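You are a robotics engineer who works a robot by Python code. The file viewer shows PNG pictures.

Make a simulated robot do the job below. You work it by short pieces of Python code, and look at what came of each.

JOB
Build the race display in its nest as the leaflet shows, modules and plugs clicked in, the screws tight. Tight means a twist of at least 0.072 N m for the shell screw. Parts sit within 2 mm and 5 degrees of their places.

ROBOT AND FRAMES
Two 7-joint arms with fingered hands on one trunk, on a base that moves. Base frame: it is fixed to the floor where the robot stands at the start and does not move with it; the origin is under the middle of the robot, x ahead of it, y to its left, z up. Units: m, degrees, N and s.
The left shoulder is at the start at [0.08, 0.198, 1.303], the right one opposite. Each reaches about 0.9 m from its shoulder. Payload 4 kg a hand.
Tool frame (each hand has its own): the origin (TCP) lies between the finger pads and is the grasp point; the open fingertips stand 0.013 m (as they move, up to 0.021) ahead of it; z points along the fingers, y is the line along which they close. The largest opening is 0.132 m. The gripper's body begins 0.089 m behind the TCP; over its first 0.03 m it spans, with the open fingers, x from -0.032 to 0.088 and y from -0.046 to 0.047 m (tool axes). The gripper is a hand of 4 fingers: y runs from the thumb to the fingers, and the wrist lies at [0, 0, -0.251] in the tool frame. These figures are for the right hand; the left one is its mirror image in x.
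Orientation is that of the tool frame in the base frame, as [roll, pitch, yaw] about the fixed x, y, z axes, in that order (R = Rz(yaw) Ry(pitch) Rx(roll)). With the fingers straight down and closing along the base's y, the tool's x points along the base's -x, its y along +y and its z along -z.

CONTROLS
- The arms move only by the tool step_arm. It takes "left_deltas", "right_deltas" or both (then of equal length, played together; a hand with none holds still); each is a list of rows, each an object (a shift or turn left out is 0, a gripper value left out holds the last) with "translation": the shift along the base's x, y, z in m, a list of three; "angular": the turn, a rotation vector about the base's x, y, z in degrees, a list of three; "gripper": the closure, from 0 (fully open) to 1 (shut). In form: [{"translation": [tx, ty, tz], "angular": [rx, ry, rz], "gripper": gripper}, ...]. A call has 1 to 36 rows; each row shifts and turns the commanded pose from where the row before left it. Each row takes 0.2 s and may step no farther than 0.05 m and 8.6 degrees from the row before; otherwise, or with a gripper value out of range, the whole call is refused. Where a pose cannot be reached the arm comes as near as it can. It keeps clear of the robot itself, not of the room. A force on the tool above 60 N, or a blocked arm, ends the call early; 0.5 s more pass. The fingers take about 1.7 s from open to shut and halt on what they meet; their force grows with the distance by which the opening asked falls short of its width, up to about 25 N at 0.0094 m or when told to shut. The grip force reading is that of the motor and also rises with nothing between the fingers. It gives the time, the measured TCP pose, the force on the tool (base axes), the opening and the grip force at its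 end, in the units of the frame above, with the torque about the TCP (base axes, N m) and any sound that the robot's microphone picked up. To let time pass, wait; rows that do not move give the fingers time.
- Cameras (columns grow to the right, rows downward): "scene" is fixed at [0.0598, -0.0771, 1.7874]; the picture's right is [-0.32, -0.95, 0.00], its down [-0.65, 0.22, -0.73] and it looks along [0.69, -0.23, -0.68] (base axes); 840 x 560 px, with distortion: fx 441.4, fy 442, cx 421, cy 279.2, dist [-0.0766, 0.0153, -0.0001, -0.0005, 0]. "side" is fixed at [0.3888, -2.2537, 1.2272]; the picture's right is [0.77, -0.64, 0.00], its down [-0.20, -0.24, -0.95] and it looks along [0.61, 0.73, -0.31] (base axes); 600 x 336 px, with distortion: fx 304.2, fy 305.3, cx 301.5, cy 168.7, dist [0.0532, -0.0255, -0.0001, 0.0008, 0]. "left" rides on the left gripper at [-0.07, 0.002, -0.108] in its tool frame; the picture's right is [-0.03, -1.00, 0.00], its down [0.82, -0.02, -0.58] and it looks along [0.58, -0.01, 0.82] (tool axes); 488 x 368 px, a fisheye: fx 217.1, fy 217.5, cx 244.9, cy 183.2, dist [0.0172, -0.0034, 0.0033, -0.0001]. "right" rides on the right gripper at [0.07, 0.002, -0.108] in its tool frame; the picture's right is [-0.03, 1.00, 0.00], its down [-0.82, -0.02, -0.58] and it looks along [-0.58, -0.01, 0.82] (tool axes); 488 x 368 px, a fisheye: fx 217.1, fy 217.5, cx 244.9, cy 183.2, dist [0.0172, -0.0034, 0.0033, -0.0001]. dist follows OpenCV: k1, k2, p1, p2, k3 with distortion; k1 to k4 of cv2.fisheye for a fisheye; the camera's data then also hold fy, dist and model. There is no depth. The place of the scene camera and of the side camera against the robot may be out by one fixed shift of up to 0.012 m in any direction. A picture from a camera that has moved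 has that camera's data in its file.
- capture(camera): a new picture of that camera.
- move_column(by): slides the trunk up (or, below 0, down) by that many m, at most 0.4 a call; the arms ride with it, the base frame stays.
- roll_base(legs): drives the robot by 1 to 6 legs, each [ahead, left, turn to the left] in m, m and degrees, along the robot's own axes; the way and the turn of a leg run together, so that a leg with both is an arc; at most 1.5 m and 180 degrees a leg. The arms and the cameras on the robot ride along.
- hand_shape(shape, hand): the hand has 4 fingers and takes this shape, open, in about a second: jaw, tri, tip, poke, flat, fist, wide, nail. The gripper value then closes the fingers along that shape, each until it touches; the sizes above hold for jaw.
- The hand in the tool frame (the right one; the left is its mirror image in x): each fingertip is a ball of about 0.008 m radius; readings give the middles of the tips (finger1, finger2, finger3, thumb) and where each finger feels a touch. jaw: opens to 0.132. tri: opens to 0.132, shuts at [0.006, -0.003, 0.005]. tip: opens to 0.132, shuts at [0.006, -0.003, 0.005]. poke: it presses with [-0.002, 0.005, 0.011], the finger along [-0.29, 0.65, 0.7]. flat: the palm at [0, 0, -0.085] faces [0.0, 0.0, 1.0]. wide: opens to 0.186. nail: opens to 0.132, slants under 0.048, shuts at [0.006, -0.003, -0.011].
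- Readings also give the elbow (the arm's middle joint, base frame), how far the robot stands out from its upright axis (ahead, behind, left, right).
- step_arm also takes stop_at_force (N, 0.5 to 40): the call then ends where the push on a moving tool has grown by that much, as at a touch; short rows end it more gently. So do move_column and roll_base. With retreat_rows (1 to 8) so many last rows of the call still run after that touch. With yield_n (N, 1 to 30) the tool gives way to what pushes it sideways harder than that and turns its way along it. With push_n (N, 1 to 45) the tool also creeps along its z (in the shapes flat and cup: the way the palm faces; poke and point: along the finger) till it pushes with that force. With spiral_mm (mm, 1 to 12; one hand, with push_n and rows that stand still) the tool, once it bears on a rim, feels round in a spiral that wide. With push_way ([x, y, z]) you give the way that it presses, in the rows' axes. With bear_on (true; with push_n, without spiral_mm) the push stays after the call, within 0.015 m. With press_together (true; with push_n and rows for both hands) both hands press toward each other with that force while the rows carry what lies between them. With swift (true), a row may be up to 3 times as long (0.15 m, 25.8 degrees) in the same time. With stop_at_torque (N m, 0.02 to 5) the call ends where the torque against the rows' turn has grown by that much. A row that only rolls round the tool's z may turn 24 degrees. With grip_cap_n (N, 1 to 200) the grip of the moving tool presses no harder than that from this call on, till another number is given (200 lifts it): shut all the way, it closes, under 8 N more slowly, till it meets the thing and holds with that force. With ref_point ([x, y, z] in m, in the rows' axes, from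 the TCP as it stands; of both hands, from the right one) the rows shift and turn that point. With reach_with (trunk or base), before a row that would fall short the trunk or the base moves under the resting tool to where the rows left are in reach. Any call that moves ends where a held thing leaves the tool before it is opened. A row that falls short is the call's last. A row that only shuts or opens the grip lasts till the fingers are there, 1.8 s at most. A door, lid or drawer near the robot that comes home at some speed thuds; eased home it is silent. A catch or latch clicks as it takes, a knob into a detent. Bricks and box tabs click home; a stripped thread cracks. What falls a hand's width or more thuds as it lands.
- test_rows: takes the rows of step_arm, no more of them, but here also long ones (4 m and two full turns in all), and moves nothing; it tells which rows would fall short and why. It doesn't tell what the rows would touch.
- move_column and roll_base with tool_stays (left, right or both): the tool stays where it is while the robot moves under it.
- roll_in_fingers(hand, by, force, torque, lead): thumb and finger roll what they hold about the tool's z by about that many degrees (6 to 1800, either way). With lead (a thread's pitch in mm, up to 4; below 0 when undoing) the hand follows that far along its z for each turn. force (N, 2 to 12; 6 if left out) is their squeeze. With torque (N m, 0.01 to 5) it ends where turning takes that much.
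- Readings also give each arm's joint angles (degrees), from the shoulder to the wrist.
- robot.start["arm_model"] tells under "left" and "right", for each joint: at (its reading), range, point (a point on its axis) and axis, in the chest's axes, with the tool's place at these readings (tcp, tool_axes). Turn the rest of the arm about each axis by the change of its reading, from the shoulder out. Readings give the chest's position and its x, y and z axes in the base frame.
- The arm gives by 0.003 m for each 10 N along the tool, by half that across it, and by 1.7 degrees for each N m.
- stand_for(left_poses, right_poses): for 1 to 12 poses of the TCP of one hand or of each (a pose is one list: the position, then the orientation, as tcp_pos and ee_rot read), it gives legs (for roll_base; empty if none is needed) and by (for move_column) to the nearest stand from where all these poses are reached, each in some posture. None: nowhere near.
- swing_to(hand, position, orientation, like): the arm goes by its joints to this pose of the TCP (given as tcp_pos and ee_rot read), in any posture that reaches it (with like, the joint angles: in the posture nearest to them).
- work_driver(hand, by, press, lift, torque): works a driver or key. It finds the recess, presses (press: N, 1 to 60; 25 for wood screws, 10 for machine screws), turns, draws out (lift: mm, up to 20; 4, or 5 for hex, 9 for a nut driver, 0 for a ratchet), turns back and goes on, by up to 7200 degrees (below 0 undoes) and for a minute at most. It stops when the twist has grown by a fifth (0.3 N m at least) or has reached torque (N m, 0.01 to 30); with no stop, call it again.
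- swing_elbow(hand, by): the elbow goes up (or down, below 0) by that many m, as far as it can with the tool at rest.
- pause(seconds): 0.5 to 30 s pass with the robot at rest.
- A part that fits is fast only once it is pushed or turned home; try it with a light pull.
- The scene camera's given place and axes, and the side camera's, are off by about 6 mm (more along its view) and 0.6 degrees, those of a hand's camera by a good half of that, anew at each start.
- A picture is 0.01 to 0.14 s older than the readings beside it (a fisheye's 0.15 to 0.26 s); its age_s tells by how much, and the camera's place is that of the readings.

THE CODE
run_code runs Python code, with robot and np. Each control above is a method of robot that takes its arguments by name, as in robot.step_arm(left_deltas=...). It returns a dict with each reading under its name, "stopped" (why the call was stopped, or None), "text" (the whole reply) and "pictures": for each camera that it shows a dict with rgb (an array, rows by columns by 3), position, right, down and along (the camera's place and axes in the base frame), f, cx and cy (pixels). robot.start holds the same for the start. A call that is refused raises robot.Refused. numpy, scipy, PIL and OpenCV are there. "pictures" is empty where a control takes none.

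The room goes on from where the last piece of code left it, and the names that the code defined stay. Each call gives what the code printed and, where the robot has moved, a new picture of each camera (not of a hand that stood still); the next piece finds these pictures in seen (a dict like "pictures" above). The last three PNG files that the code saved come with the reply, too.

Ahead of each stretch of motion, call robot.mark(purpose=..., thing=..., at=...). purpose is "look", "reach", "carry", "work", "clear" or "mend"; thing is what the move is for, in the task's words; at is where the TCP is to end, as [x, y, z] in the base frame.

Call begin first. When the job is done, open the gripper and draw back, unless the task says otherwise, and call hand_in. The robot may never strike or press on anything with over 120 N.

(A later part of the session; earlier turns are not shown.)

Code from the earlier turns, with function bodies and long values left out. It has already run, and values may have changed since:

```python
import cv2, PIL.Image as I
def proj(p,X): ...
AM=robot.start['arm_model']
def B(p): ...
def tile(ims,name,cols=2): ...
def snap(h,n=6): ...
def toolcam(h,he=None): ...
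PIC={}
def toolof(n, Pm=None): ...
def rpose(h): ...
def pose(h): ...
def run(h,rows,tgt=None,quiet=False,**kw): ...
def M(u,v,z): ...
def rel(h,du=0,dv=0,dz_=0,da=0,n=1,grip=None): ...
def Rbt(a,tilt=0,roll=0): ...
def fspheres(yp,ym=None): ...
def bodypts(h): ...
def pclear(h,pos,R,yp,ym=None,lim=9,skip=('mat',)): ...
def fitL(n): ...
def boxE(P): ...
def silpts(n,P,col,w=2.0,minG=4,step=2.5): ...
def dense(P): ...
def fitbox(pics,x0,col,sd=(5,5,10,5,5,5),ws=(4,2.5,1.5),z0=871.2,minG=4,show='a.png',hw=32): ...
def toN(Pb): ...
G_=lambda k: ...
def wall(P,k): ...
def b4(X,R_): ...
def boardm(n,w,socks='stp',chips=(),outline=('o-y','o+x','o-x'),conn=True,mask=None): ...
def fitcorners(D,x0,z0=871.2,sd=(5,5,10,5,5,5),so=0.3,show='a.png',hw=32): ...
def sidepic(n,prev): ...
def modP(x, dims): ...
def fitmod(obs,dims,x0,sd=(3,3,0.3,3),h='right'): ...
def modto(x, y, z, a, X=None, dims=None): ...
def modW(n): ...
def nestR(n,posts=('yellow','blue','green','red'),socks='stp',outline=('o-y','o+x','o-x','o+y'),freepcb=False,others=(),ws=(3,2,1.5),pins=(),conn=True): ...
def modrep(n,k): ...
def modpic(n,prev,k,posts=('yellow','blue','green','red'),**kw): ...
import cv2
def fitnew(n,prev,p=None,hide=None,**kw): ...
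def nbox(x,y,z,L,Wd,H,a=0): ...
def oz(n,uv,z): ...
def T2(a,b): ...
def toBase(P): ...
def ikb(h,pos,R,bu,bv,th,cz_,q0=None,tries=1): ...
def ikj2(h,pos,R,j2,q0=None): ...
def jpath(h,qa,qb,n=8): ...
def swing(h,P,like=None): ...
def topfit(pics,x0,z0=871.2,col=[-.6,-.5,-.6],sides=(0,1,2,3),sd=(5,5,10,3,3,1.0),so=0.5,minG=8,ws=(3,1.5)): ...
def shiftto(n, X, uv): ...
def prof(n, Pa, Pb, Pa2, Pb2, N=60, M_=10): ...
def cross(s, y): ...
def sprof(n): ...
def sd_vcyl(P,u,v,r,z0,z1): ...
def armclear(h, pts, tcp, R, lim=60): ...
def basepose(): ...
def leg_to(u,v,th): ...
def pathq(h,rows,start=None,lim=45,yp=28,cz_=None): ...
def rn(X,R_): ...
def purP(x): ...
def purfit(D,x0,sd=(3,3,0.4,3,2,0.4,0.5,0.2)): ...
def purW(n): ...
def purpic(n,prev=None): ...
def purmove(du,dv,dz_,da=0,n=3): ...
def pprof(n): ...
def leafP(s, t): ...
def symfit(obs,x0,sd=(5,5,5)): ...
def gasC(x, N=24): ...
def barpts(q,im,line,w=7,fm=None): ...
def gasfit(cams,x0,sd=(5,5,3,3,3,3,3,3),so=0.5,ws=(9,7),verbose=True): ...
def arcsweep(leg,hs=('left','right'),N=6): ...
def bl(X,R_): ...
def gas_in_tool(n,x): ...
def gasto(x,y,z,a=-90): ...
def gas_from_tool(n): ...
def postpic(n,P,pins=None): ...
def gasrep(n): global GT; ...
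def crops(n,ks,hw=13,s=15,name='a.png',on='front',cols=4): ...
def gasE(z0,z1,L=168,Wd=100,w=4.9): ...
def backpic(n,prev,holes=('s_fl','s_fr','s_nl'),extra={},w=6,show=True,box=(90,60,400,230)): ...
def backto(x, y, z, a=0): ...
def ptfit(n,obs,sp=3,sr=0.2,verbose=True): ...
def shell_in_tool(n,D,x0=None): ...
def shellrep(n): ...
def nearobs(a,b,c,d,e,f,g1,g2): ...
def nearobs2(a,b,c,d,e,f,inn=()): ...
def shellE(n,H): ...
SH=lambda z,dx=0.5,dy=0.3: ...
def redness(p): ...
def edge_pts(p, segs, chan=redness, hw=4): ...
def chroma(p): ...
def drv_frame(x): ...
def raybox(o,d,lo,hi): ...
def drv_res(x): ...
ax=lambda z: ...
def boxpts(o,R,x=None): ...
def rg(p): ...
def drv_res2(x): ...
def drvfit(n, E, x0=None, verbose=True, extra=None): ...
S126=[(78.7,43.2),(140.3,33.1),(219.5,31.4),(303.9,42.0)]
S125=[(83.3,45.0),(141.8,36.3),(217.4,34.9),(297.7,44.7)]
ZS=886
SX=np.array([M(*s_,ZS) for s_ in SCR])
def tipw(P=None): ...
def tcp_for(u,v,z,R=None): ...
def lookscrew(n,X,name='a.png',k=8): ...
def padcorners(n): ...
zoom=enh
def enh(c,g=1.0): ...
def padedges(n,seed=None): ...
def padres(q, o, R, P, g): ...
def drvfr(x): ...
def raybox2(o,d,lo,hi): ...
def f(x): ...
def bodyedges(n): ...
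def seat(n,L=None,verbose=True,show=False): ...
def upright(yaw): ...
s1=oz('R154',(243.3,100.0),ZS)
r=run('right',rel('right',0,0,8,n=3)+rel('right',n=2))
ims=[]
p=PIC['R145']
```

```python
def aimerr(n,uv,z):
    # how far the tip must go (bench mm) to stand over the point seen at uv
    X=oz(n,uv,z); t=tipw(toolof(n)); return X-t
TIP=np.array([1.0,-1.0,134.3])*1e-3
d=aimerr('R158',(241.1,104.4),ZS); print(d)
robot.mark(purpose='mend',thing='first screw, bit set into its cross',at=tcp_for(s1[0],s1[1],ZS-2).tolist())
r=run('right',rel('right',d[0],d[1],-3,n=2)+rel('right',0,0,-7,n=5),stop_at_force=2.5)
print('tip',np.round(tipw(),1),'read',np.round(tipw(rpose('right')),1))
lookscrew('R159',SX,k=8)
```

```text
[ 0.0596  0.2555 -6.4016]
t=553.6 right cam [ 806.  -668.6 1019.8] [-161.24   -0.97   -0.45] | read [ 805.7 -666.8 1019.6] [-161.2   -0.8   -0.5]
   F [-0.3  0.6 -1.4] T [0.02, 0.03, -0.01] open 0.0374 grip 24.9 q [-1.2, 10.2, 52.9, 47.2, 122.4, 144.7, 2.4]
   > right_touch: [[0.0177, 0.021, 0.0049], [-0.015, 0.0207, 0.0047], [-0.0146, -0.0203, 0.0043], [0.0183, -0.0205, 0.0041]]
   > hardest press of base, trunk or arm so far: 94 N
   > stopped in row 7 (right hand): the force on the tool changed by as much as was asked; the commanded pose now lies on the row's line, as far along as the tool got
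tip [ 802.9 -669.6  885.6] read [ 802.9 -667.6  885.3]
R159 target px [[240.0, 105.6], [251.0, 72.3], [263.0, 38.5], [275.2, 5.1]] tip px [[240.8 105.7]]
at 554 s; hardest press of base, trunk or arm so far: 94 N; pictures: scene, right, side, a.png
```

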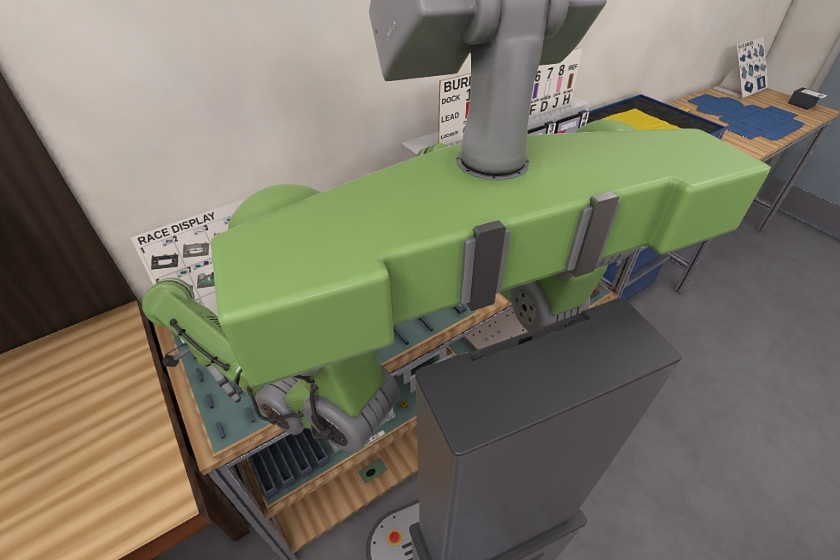

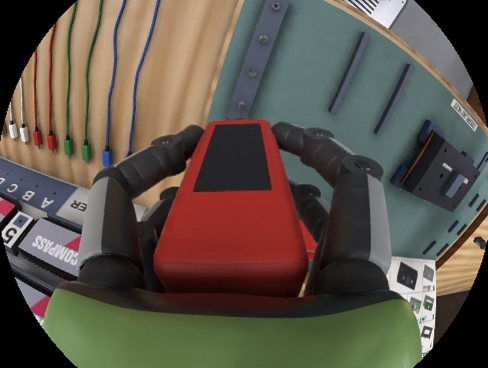

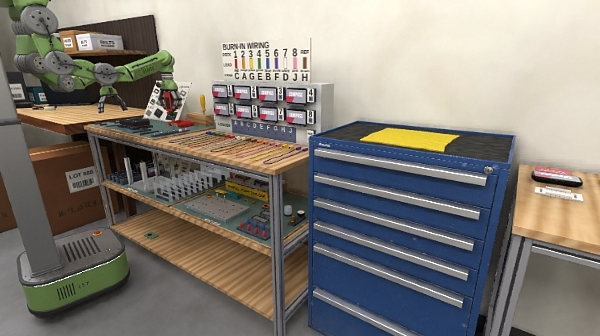

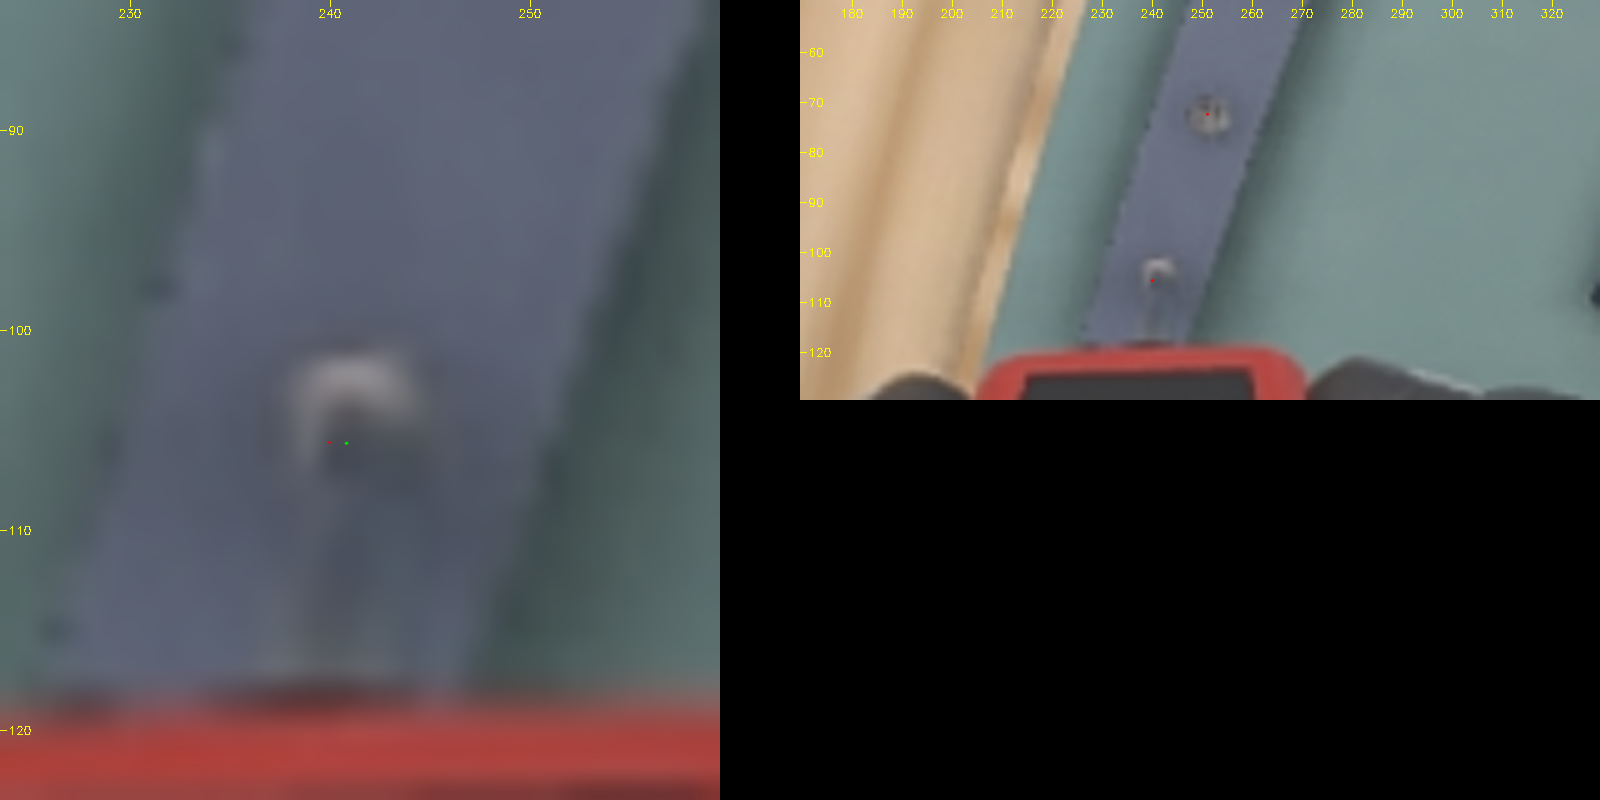

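```python
def twist(da,n,push=3.5,**kw):
    p,R=pose('right'); rows=rel('right',0,0,0,da,n=n)+rel('right',n=3)
    r=run('right',rows,push_n=push,ref_point=(R@TIP).tolist(),**kw)
    print('tip',np.round(tipw(),1),'read',np.round(tipw(rpose('right')),1)); return r
r=twist(-22,6)
lookscrew('R160',SX,k=8)
```

```text
t=555.7 right cam [ 804.9 -669.2 1020.5] [176.96  -0.59  -0.17] | read [ 803.5 -668.1 1018.6] [177.   -0.7  -0.1]
   F [ 0.5 -0.1  0. ] T [-0.03, -0.02, -0.02] open 0.0374 grip 24.8 q [-1.0, 11.2, 48.9, 51.8, 120.5, 147.3, 21.9]
   > left_mean force: [0.36, 0.28, 0.0]
   > right_mean force: [0.15, -0.24, 0.09]
   > right_touch: [[0.0178, 0.0219, 0.0052], [-0.0148, 0.0208, 0.0045], [-0.0151, -0.0201, 0.0038], [0.0176, -0.0206, 0.0033]]
   > hardest press of base, trunk or arm so far: 94 N
tip [ 802.5 -669.7  886.2] read [ 800.8 -668.8  884.3]
R160 target px [[240.1, 106.1], [237.1, 71.3], [234.3, 35.6], [231.3, 0.1]] tip px [[240.8 105.7]]
at 556 s; hardest press of base, trunk or arm so far: 94 N; pictures: scene, right, side, a.png
```

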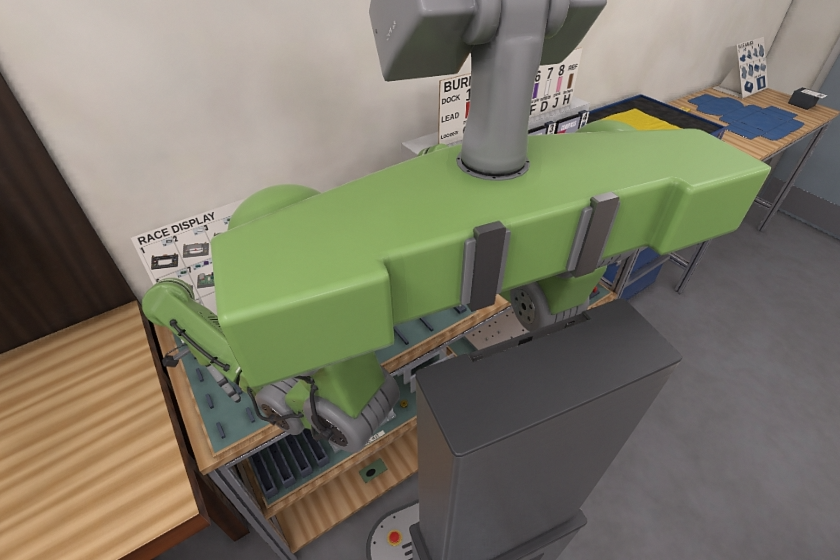

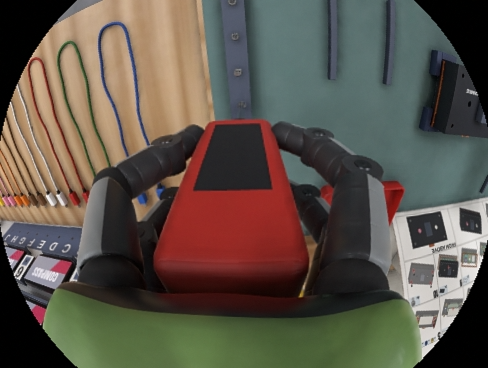

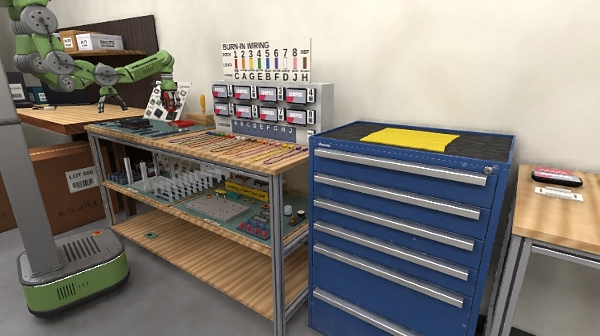

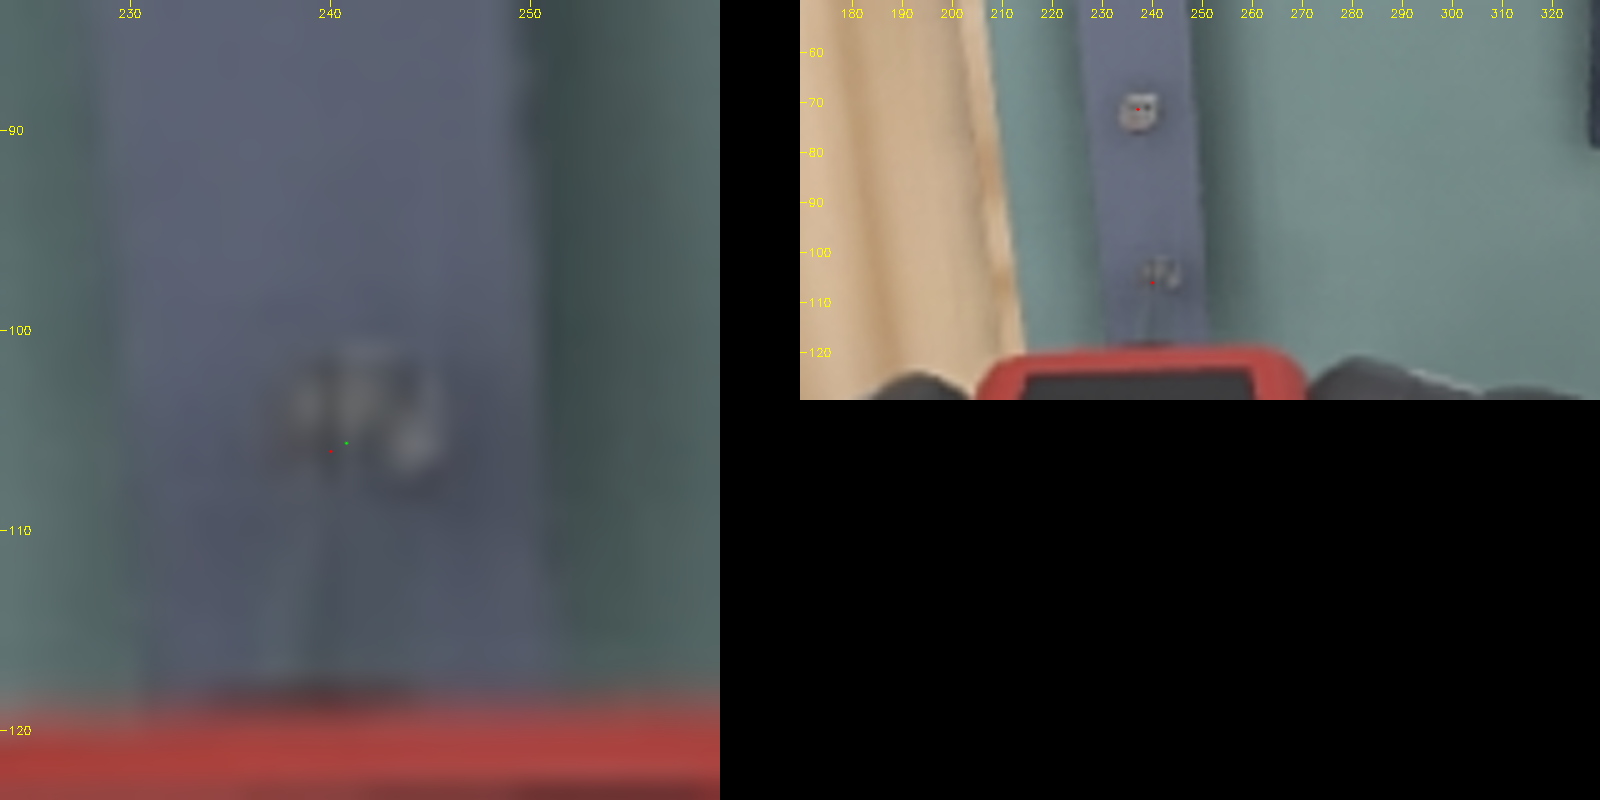

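```python
def handS(h,yp,drv=False):
    S=[fspheres(yp),bodypts(h)]
    S.append(np.array([(0,0,z,48) for z in (-130,-160,-190,-220,-251)],float))
    if drv: S.append(np.array([(2,0,z,27) for z in range(-70,15,10)]+[(1,0,35,20),(1,-25,38,8),(1,25,38,8)]+[(1,-1,z,3.2) for z in range(50,136,5)],float))
    return np.vstack(S)
def hh(PL,PR,ypl=74,ypr=26,drv=True):
    a=handS('left',ypl); b=handS('right',ypr,drv); A=PL[0]*1000+a[:,:3]@PL[1].T; Bb=PR[0]*1000+b[:,:3]@PR[1].T
    D=np.linalg.norm(A[:,None]-Bb[None],axis=2)-a[:,3,None]-b[None,:,3]; i,j=np.unravel_index(D.argmin(),D.shape); return round(float(D.min()),1),np.round(a[i,:3]).tolist(),np.round(b[j,:3]).tolist()
ql=toolcam('left'); bu,bv,th=basepose(); X=M(802.5,-670,887)
for az in (-90,-75):
  for tilt,back,z in ((-55,20,915),(-62,10,918),(-68,5,925),(-50,25,910)):
    R=Rbt(az,tilt); p=M(802.5-back*np.cos(np.radians(az)),-670-back*np.sin(np.radians(az)),z); Xt=R.T@(X-p)
    q,e,pts=ikb('left',p,R,bu+6,bv,th,1410,tries=3)
    print(az,tilt,'cam',np.round(B(p+R@ql['position'])*1000),'dist',int(np.linalg.norm(Xt-ql['position'])*1000),'px',np.round(proj(ql,Xt)[0]),q,e,pclear('left',p,R,74,lim=25,skip=()),hh((p,R),pose('right')))
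```

```text
-90 -55 cam [ 805. -519.  920.] dist 154 px [241. 135.] [-37, 25, -12, 94, 164, 87, 31] 148.5 {'mat': 17.1} (33.4, [18.0, -42.0, -55.0], [1.0, 25.0, 38.0])
-90 -62 cam [ 805. -530.  907.] dist 141 px [241. 124.] [-42, 21, -12, 95, 164, 68, 48] 172.5 {'mat': 17.3} (31.7, [18.0, -42.0, -55.0], [1.0, 25.0, 38.0])
-90 -68 cam [ 805. -537.  900.] dist 134 px [241. 110.] [-20, 21, 36, 2, 103, -61, 172] 10.9 {'mat': 9.7} (30.2, [18.0, -42.0, -55.0], [1.0, 25.0, 38.0])
-90 -50 cam [ 805. -515.  926.] dist 159 px [241. 146.] [-35, 28, -12, 91, 164, 92, 25] 129.9 {'mat': 12.3} (34.7, [18.0, -42.0, -55.0], [1.0, 25.0, 38.0])
-75 -55 cam [ 766. -524.  920.] dist 154 px [241. 135.] [-41, 18, -12, 92, 164, 60, 61] 102.6 {'mat': 17.1} (29.6, [18.0, -42.0, -55.0], [1.0, 25.0, 38.0])
-75 -62 cam [ 768. -534.  907.] dist 141 px [241. 124.] [-44, 16, -12, 87, 164, 36, 77] 113.8 {'mat': 17.3} (27.6, [18.0, -42.0, -55.0], [1.0, 25.0, 38.0])
-75 -68 cam [ 770. -541.  900.] dist 134 px [241. 110.] [-26, 1, 59, 2, 102, -39, 172] 2.6 {'mat': 9.7} (26.0, [18.0, -42.0, -55.0], [1.0, 25.0, 38.0])
-75 -50 cam [ 765. -520.  926.] dist 159 px [241. 146.] [-39, 21, -12, 92, 164, 70, 53] 90.7 {'mat': 12.3} (31.0, [18.0, -42.0, -55.0], [1.0, 25.0, 38.0])
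at 556 s; hardest press of base, trunk or arm so far: 94 N; pictures: none, as the robot has not moved
```

```python
for az in (-90,-70,-55):
  for tilt,back,z in ((-25,70,900),(-35,45,905),(-45,30,910),(-55,20,915)):
    R=Rbt(az,tilt); p=M(802.5-back*np.cos(np.radians(az)),-670-back*np.sin(np.radians(az)),z); Xt=R.T@(X-p)
    best=None
    for q0 in (None,[-50,40,20,30,130,100,0],[-50,50,0,40,90,60,-60],[-50,50,10,30,0,-60,100]):
        q,e,pts=ikb('left',p,R,bu+6,bv,th,1410,q0=q0,tries=1)
        if best is None or e<best[1]-0.3: best=(q,e)
    print(az,tilt,'dist',int(np.linalg.norm(Xt-ql['position'])*1000),'px',np.round(proj(ql,Xt)[0]),best,pclear('left',p,R,74,lim=25,skip=()),hh((p,R),pose('right'))[0])
print(AM['left']['range'])
```

```text
-90 -25 dist 198 px [240. 202.] ([-28, 35, -12, 76, 164, 101, 10], np.float64(23.5)) {'mat': 6.1} 29.2
-90 -35 dist 179 px [241. 174.] ([-30, 32, -12, 83, 164, 99, 15], np.float64(67.2)) {'mat': 9.0} 26.0
-90 -45 dist 165 px [241. 152.] ([-21, 73, -26, 2, 84, -51, 172], np.float64(50.2)) {'mat': 12.7} 31.2
-90 -55 dist 154 px [241. 135.] ([-20, 72, -26, 2, 94, -56, 169], np.float64(35.2)) {'mat': 17.1} 33.4
-70 -25 dist 198 px [240. 202.] ([-32, 22, -2, 79, 163, 92, 36], np.float64(0.0)) {'mat': 6.1} 26.4
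-70 -35 dist 179 px [241. 174.] ([-31, 15, 9, 73, 38, -78, -97], np.float64(0.0)) {'mat': 9.0} 22.9
-70 -45 dist 165 px [241. 152.] ([-30, 9, 16, 68, 41, -63, -108], np.float64(0.0)) {'mat': 12.7} 28.2
-70 -55 dist 154 px [241. 135.] ([-29, 10, 8, 72, 48, -51, -121], np.float64(0.0)) {'mat': 17.1} 28.7
-55 -25 dist 198 px [240. 202.] ([-37, 20, -1, 82, 156, 91, 58], np.float64(0.0)) {'mat': 6.1} 29.3
-55 -35 dist 179 px [241. 174.] ([-37, 17, -1, 83, 162, 76, 63], np.float64(0.0)) {'mat': 9.0} 25.5
-55 -45 dist 165 px [241. 152.] ([-37, 4, 19, 70, 21, -57, -82], np.float64(0.0)) {'mat': 12.7} 28.9
-55 -55 dist 154 px [241. 135.] ([-37, 4, 14, 73, 19, -42, -90], np.float64(0.0)) {'mat': 17.1} 27.9
[[-107.0, 107.0], [-66.0, 124.0], [-26.0, 95.0], [2.0, 147.0], [-164.0, 164.0], [-164.0, 164.0], [-172.0, 172.0]]
at 556 s; hardest press of base, trunk or arm so far: 94 N; pictures: none, as the robot has not moved
```

```python
r=run('right',rel('right',2.2,-1.0,0,0,n=4)+rel('right',n=3),push_n=3)
print('tip',np.round(tipw(),1),'read',np.round(tipw(rpose('right')),1))
lookscrew('R161',SX,k=16)
tile([zoom(PIC['R160'],(228,90,256,122),18,60,140),zoom(PIC['R161'],(228,90,256,122),18,60,140)],'b.png',3)
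```

```text
t=557.3 right cam [ 806.2 -670.7 1019.8] [177.02  -0.84  -0.3 ] | read [ 805.8 -669.3 1019.7] [177.   -0.8  -0.2]
   F [ 0.3  0.8 -1.2] T [0.01, 0.06, -0.03] open 0.0374 grip 24.8 q [-0.9, 11.9, 48.4, 51.4, 120.7, 147.1, 21.9]
   > left_mean force: [-0.04, 0.04, 0.11]
   > right_mean force: [-0.61, 0.3, -0.7]
   > right_touch: [[0.0187, 0.0214, 0.0049], [-0.0151, 0.0203, 0.0047], [-0.0147, -0.0206, 0.0041], [0.0182, -0.0204, 0.004]]
   > hardest press of base, trunk or arm so far: 94 N
tip [ 803.2 -670.8  885.5] read [ 802.9 -669.7  885.4]
R161 target px [[241.0, 105.5], [238.2, 70.7], [235.4, 34.9], [232.5, -0.6]] tip px [[240.8 105.7]]
at 557 s; hardest press of base, trunk or arm so far: 94 N; pictures: scene, side, a.png, b.png
```

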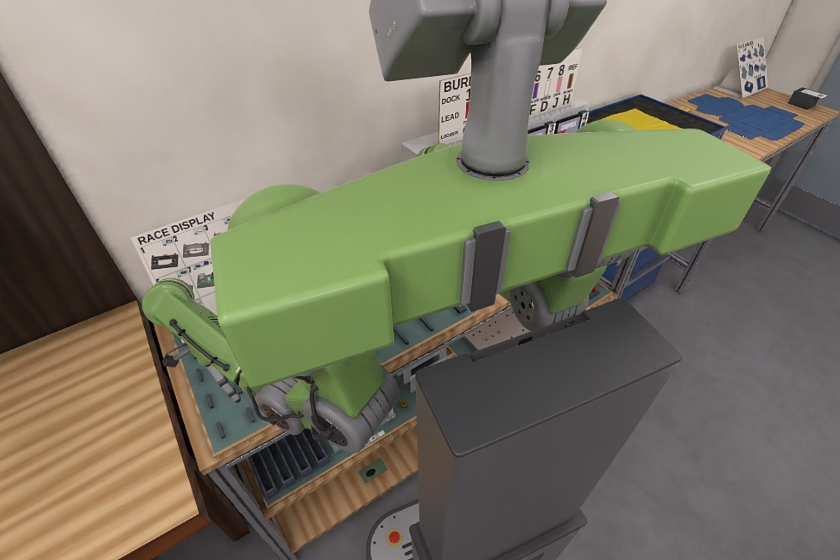

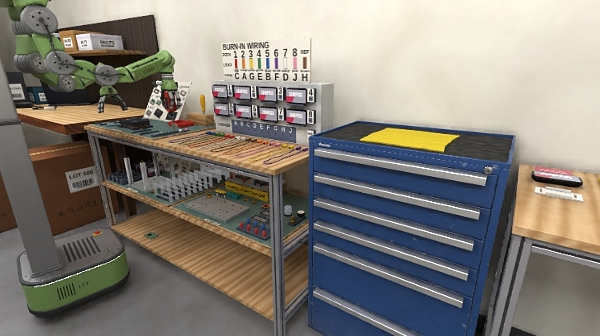

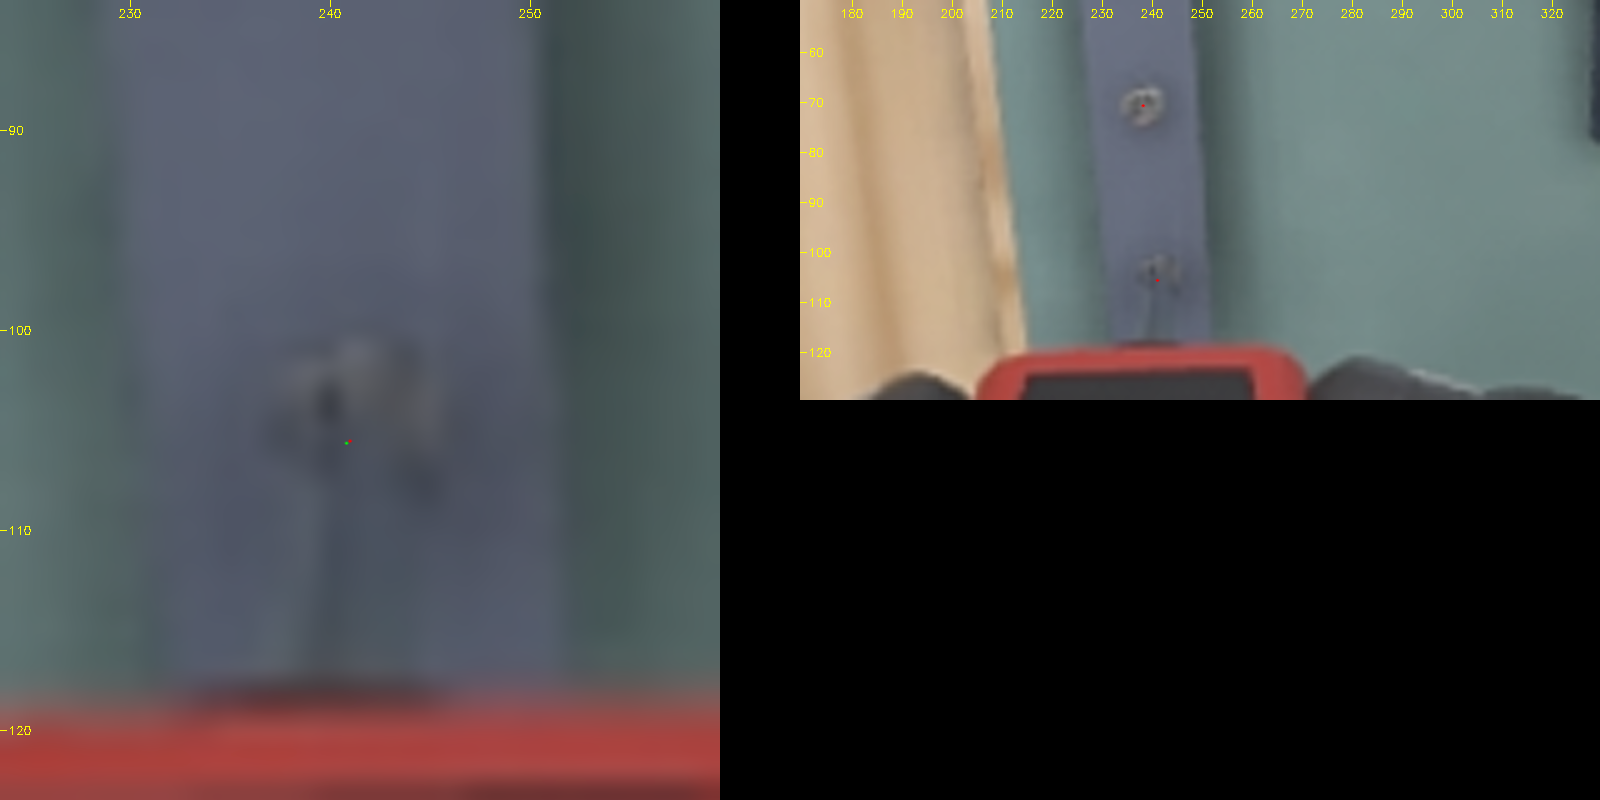

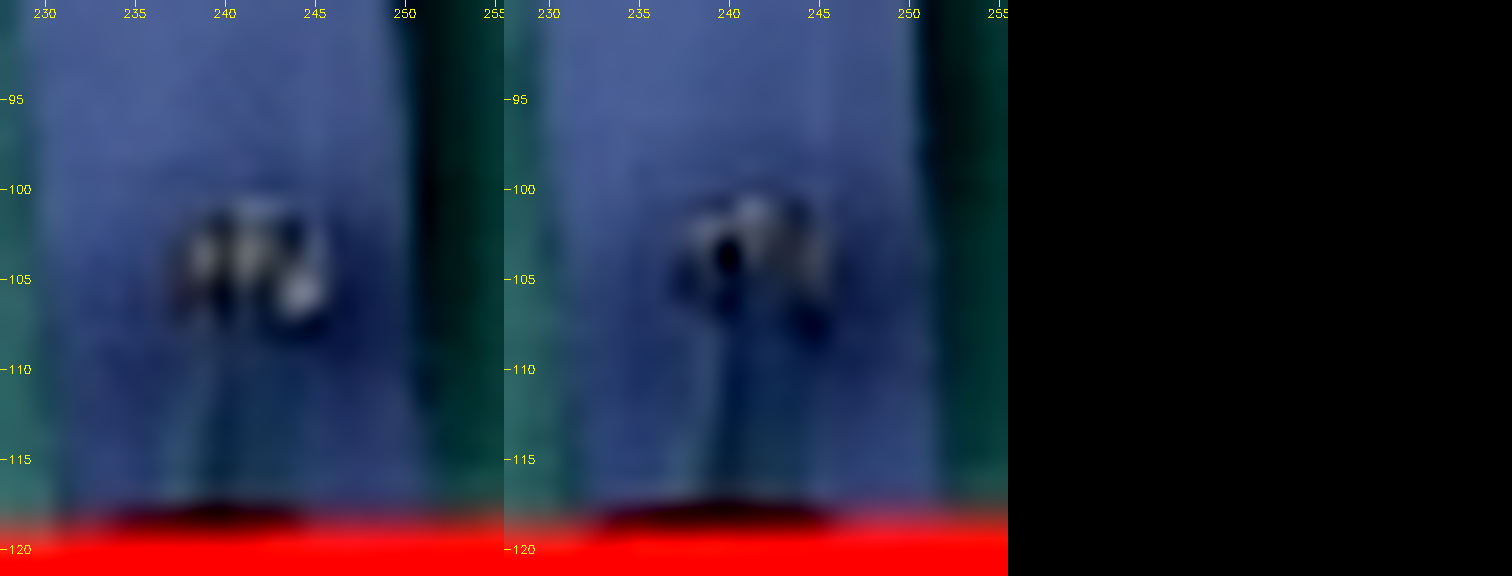

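```python
r=run('right',rel('right',n=8),push_n=12)
print('tip',np.round(tipw(),1),'read',np.round(tipw(rpose('right')),1))
lookscrew('R162',SX,k=8)
tile([zoom(PIC['R161'],(228,90,256,122),18,60,140),zoom(PIC['R162'],(228,90,256,122),18,60,140)],'b.png',3); seat('R162')
```

```text
t=559.1 right cam [ 807.5 -669.2 1019. ] [176.58  -0.56  -0.32] | read [ 809.2 -668.9 1017.5] [176.7  -0.5  -0.4]
   F [-0.3 -0.3  8.7] T [-0.04, 0.09, -0.03] open 0.0374 grip 24.8 q [-0.9, 12.5, 47.3, 51.7, 121.3, 146.4, 23.0]
   > left_mean force: [-0.07, -0.2, 0.14]
   > right_mean force: [-0.41, 0.2, 6.99]
   > right_touch: [[0.0185, 0.0216, 0.0047], [-0.0143, 0.021, 0.0037], [-0.0156, -0.0209, 0.0041], [0.0174, -0.0212, 0.0036]]
   > hardest press of base, trunk or arm so far: 94 N
tip [ 805.2 -669.3  884.7] read [ 807.  -668.8  883.2]
R162 target px [[239.5, 104.2], [236.3, 69.2], [233.1, 33.2], [229.9, -2.3]] tip px [[240.8 105.7]]
R162 [  2.81   0.27 -85.23  -0.34   0.27  -0.31] med res 0.53 tip [  2.   -0.4 133.8] px [241.3 104.9]
at 560 s; hardest press of base, trunk or arm so far: 94 N; pictures: scene, side, a.png, b.png
```

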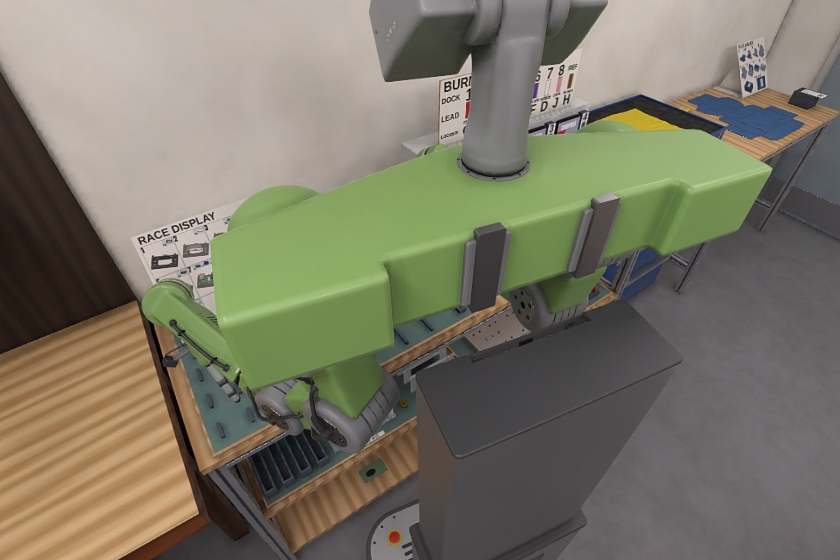

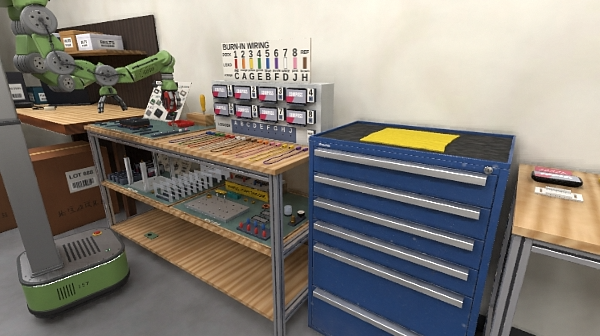

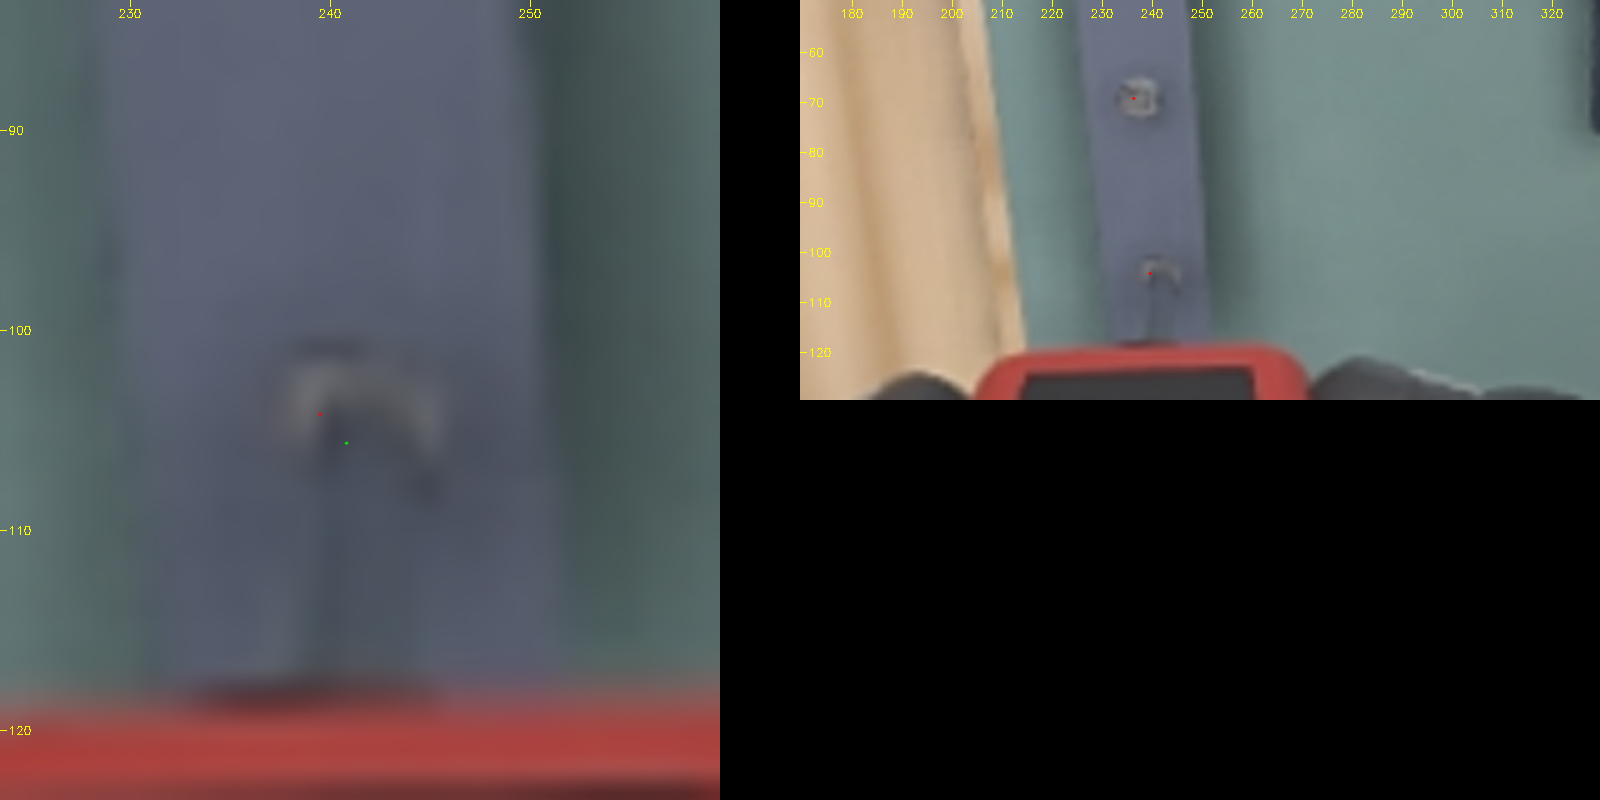

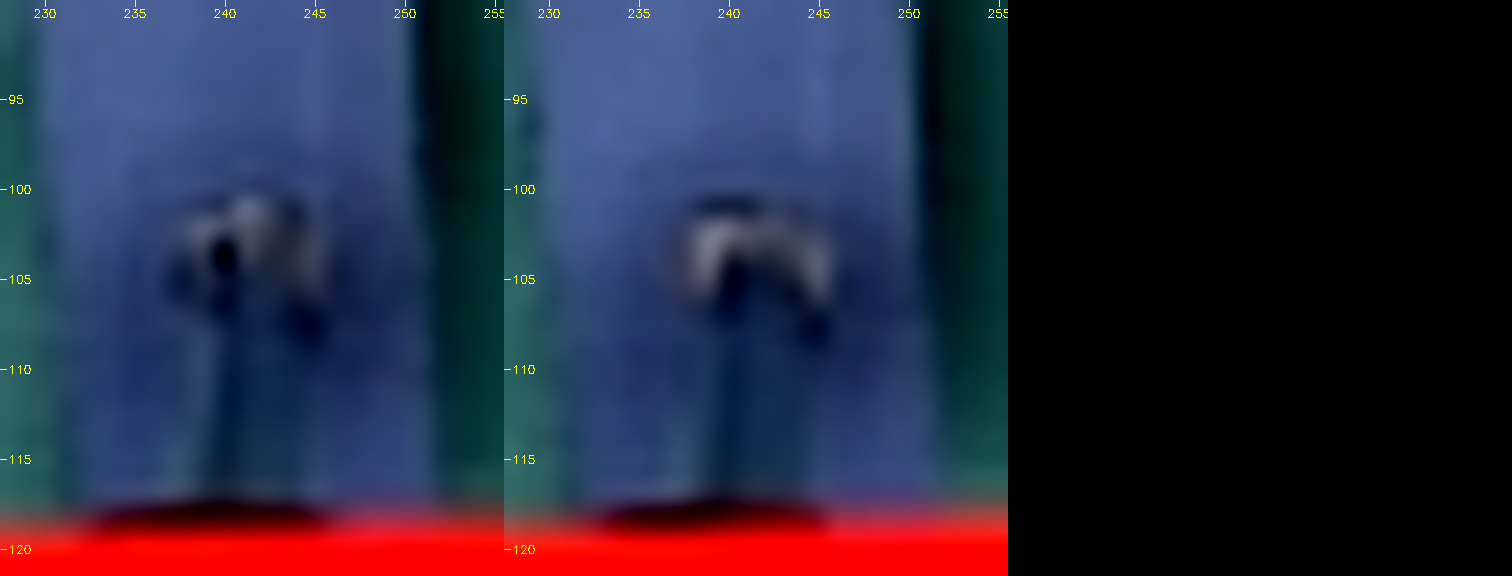

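```python
r=run('right',rel('right',0,0,11,n=7)+rel('right',n=2))
print(r['stopped'],'tip',np.round(tipw(),1),'read',np.round(tipw(rpose('right')),1))
lookscrew('R163',SX,k=16); seat('R163')
tile([zoom(PIC['R162'],(228,90,256,122),18,60,140),zoom(PIC['R163'],(228,90,256,122),18,60,140),zoom(snap('left',12),(232,285,262,305),16)],'b.png',3)
```

```text
t=565.0 right cam [ 806.6 -670.1 1023.7] [176.51  -0.66  -0.26] | read [ 807.9 -669.6 1022.1] [176.5  -0.7  -0.3]
   F [-0.2 -0.7 -3.3] T [0.04, -0.03, 0.0] open 0.0372 grip 24.6 q [-0.9, 11.9, 49.0, 51.2, 120.1, 148.0, 21.8]
   > left_mean force: [0.16, -0.03, -0.15]
   > right_mean force: [-0.25, -0.25, -3.62]
   > right_touch: [[0.0177, 0.0208, 0.0044], [-0.0151, 0.0217, 0.0043], [-0.0147, -0.02, 0.0043], [0.0181, -0.0212, 0.004]]
   > hardest press of base, trunk or arm so far: 94 N
None tip [ 804.  -670.4  889.4] read [ 805.3 -669.8  887.8]
R163 target px [[240.6, 104.1], [237.4, 69.8], [234.3, 34.5], [231.1, -0.4]] tip px [[240.8 105.7]]
R163 [  3.36   0.13 -85.51  -1.14   0.41  -0.24] med res 0.44 tip [  0.7  -0.8 133.5] px [241.  106.1]
at 565 s; hardest press of base, trunk or arm so far: 94 N; pictures: scene, right, side, a.png, b.png
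```

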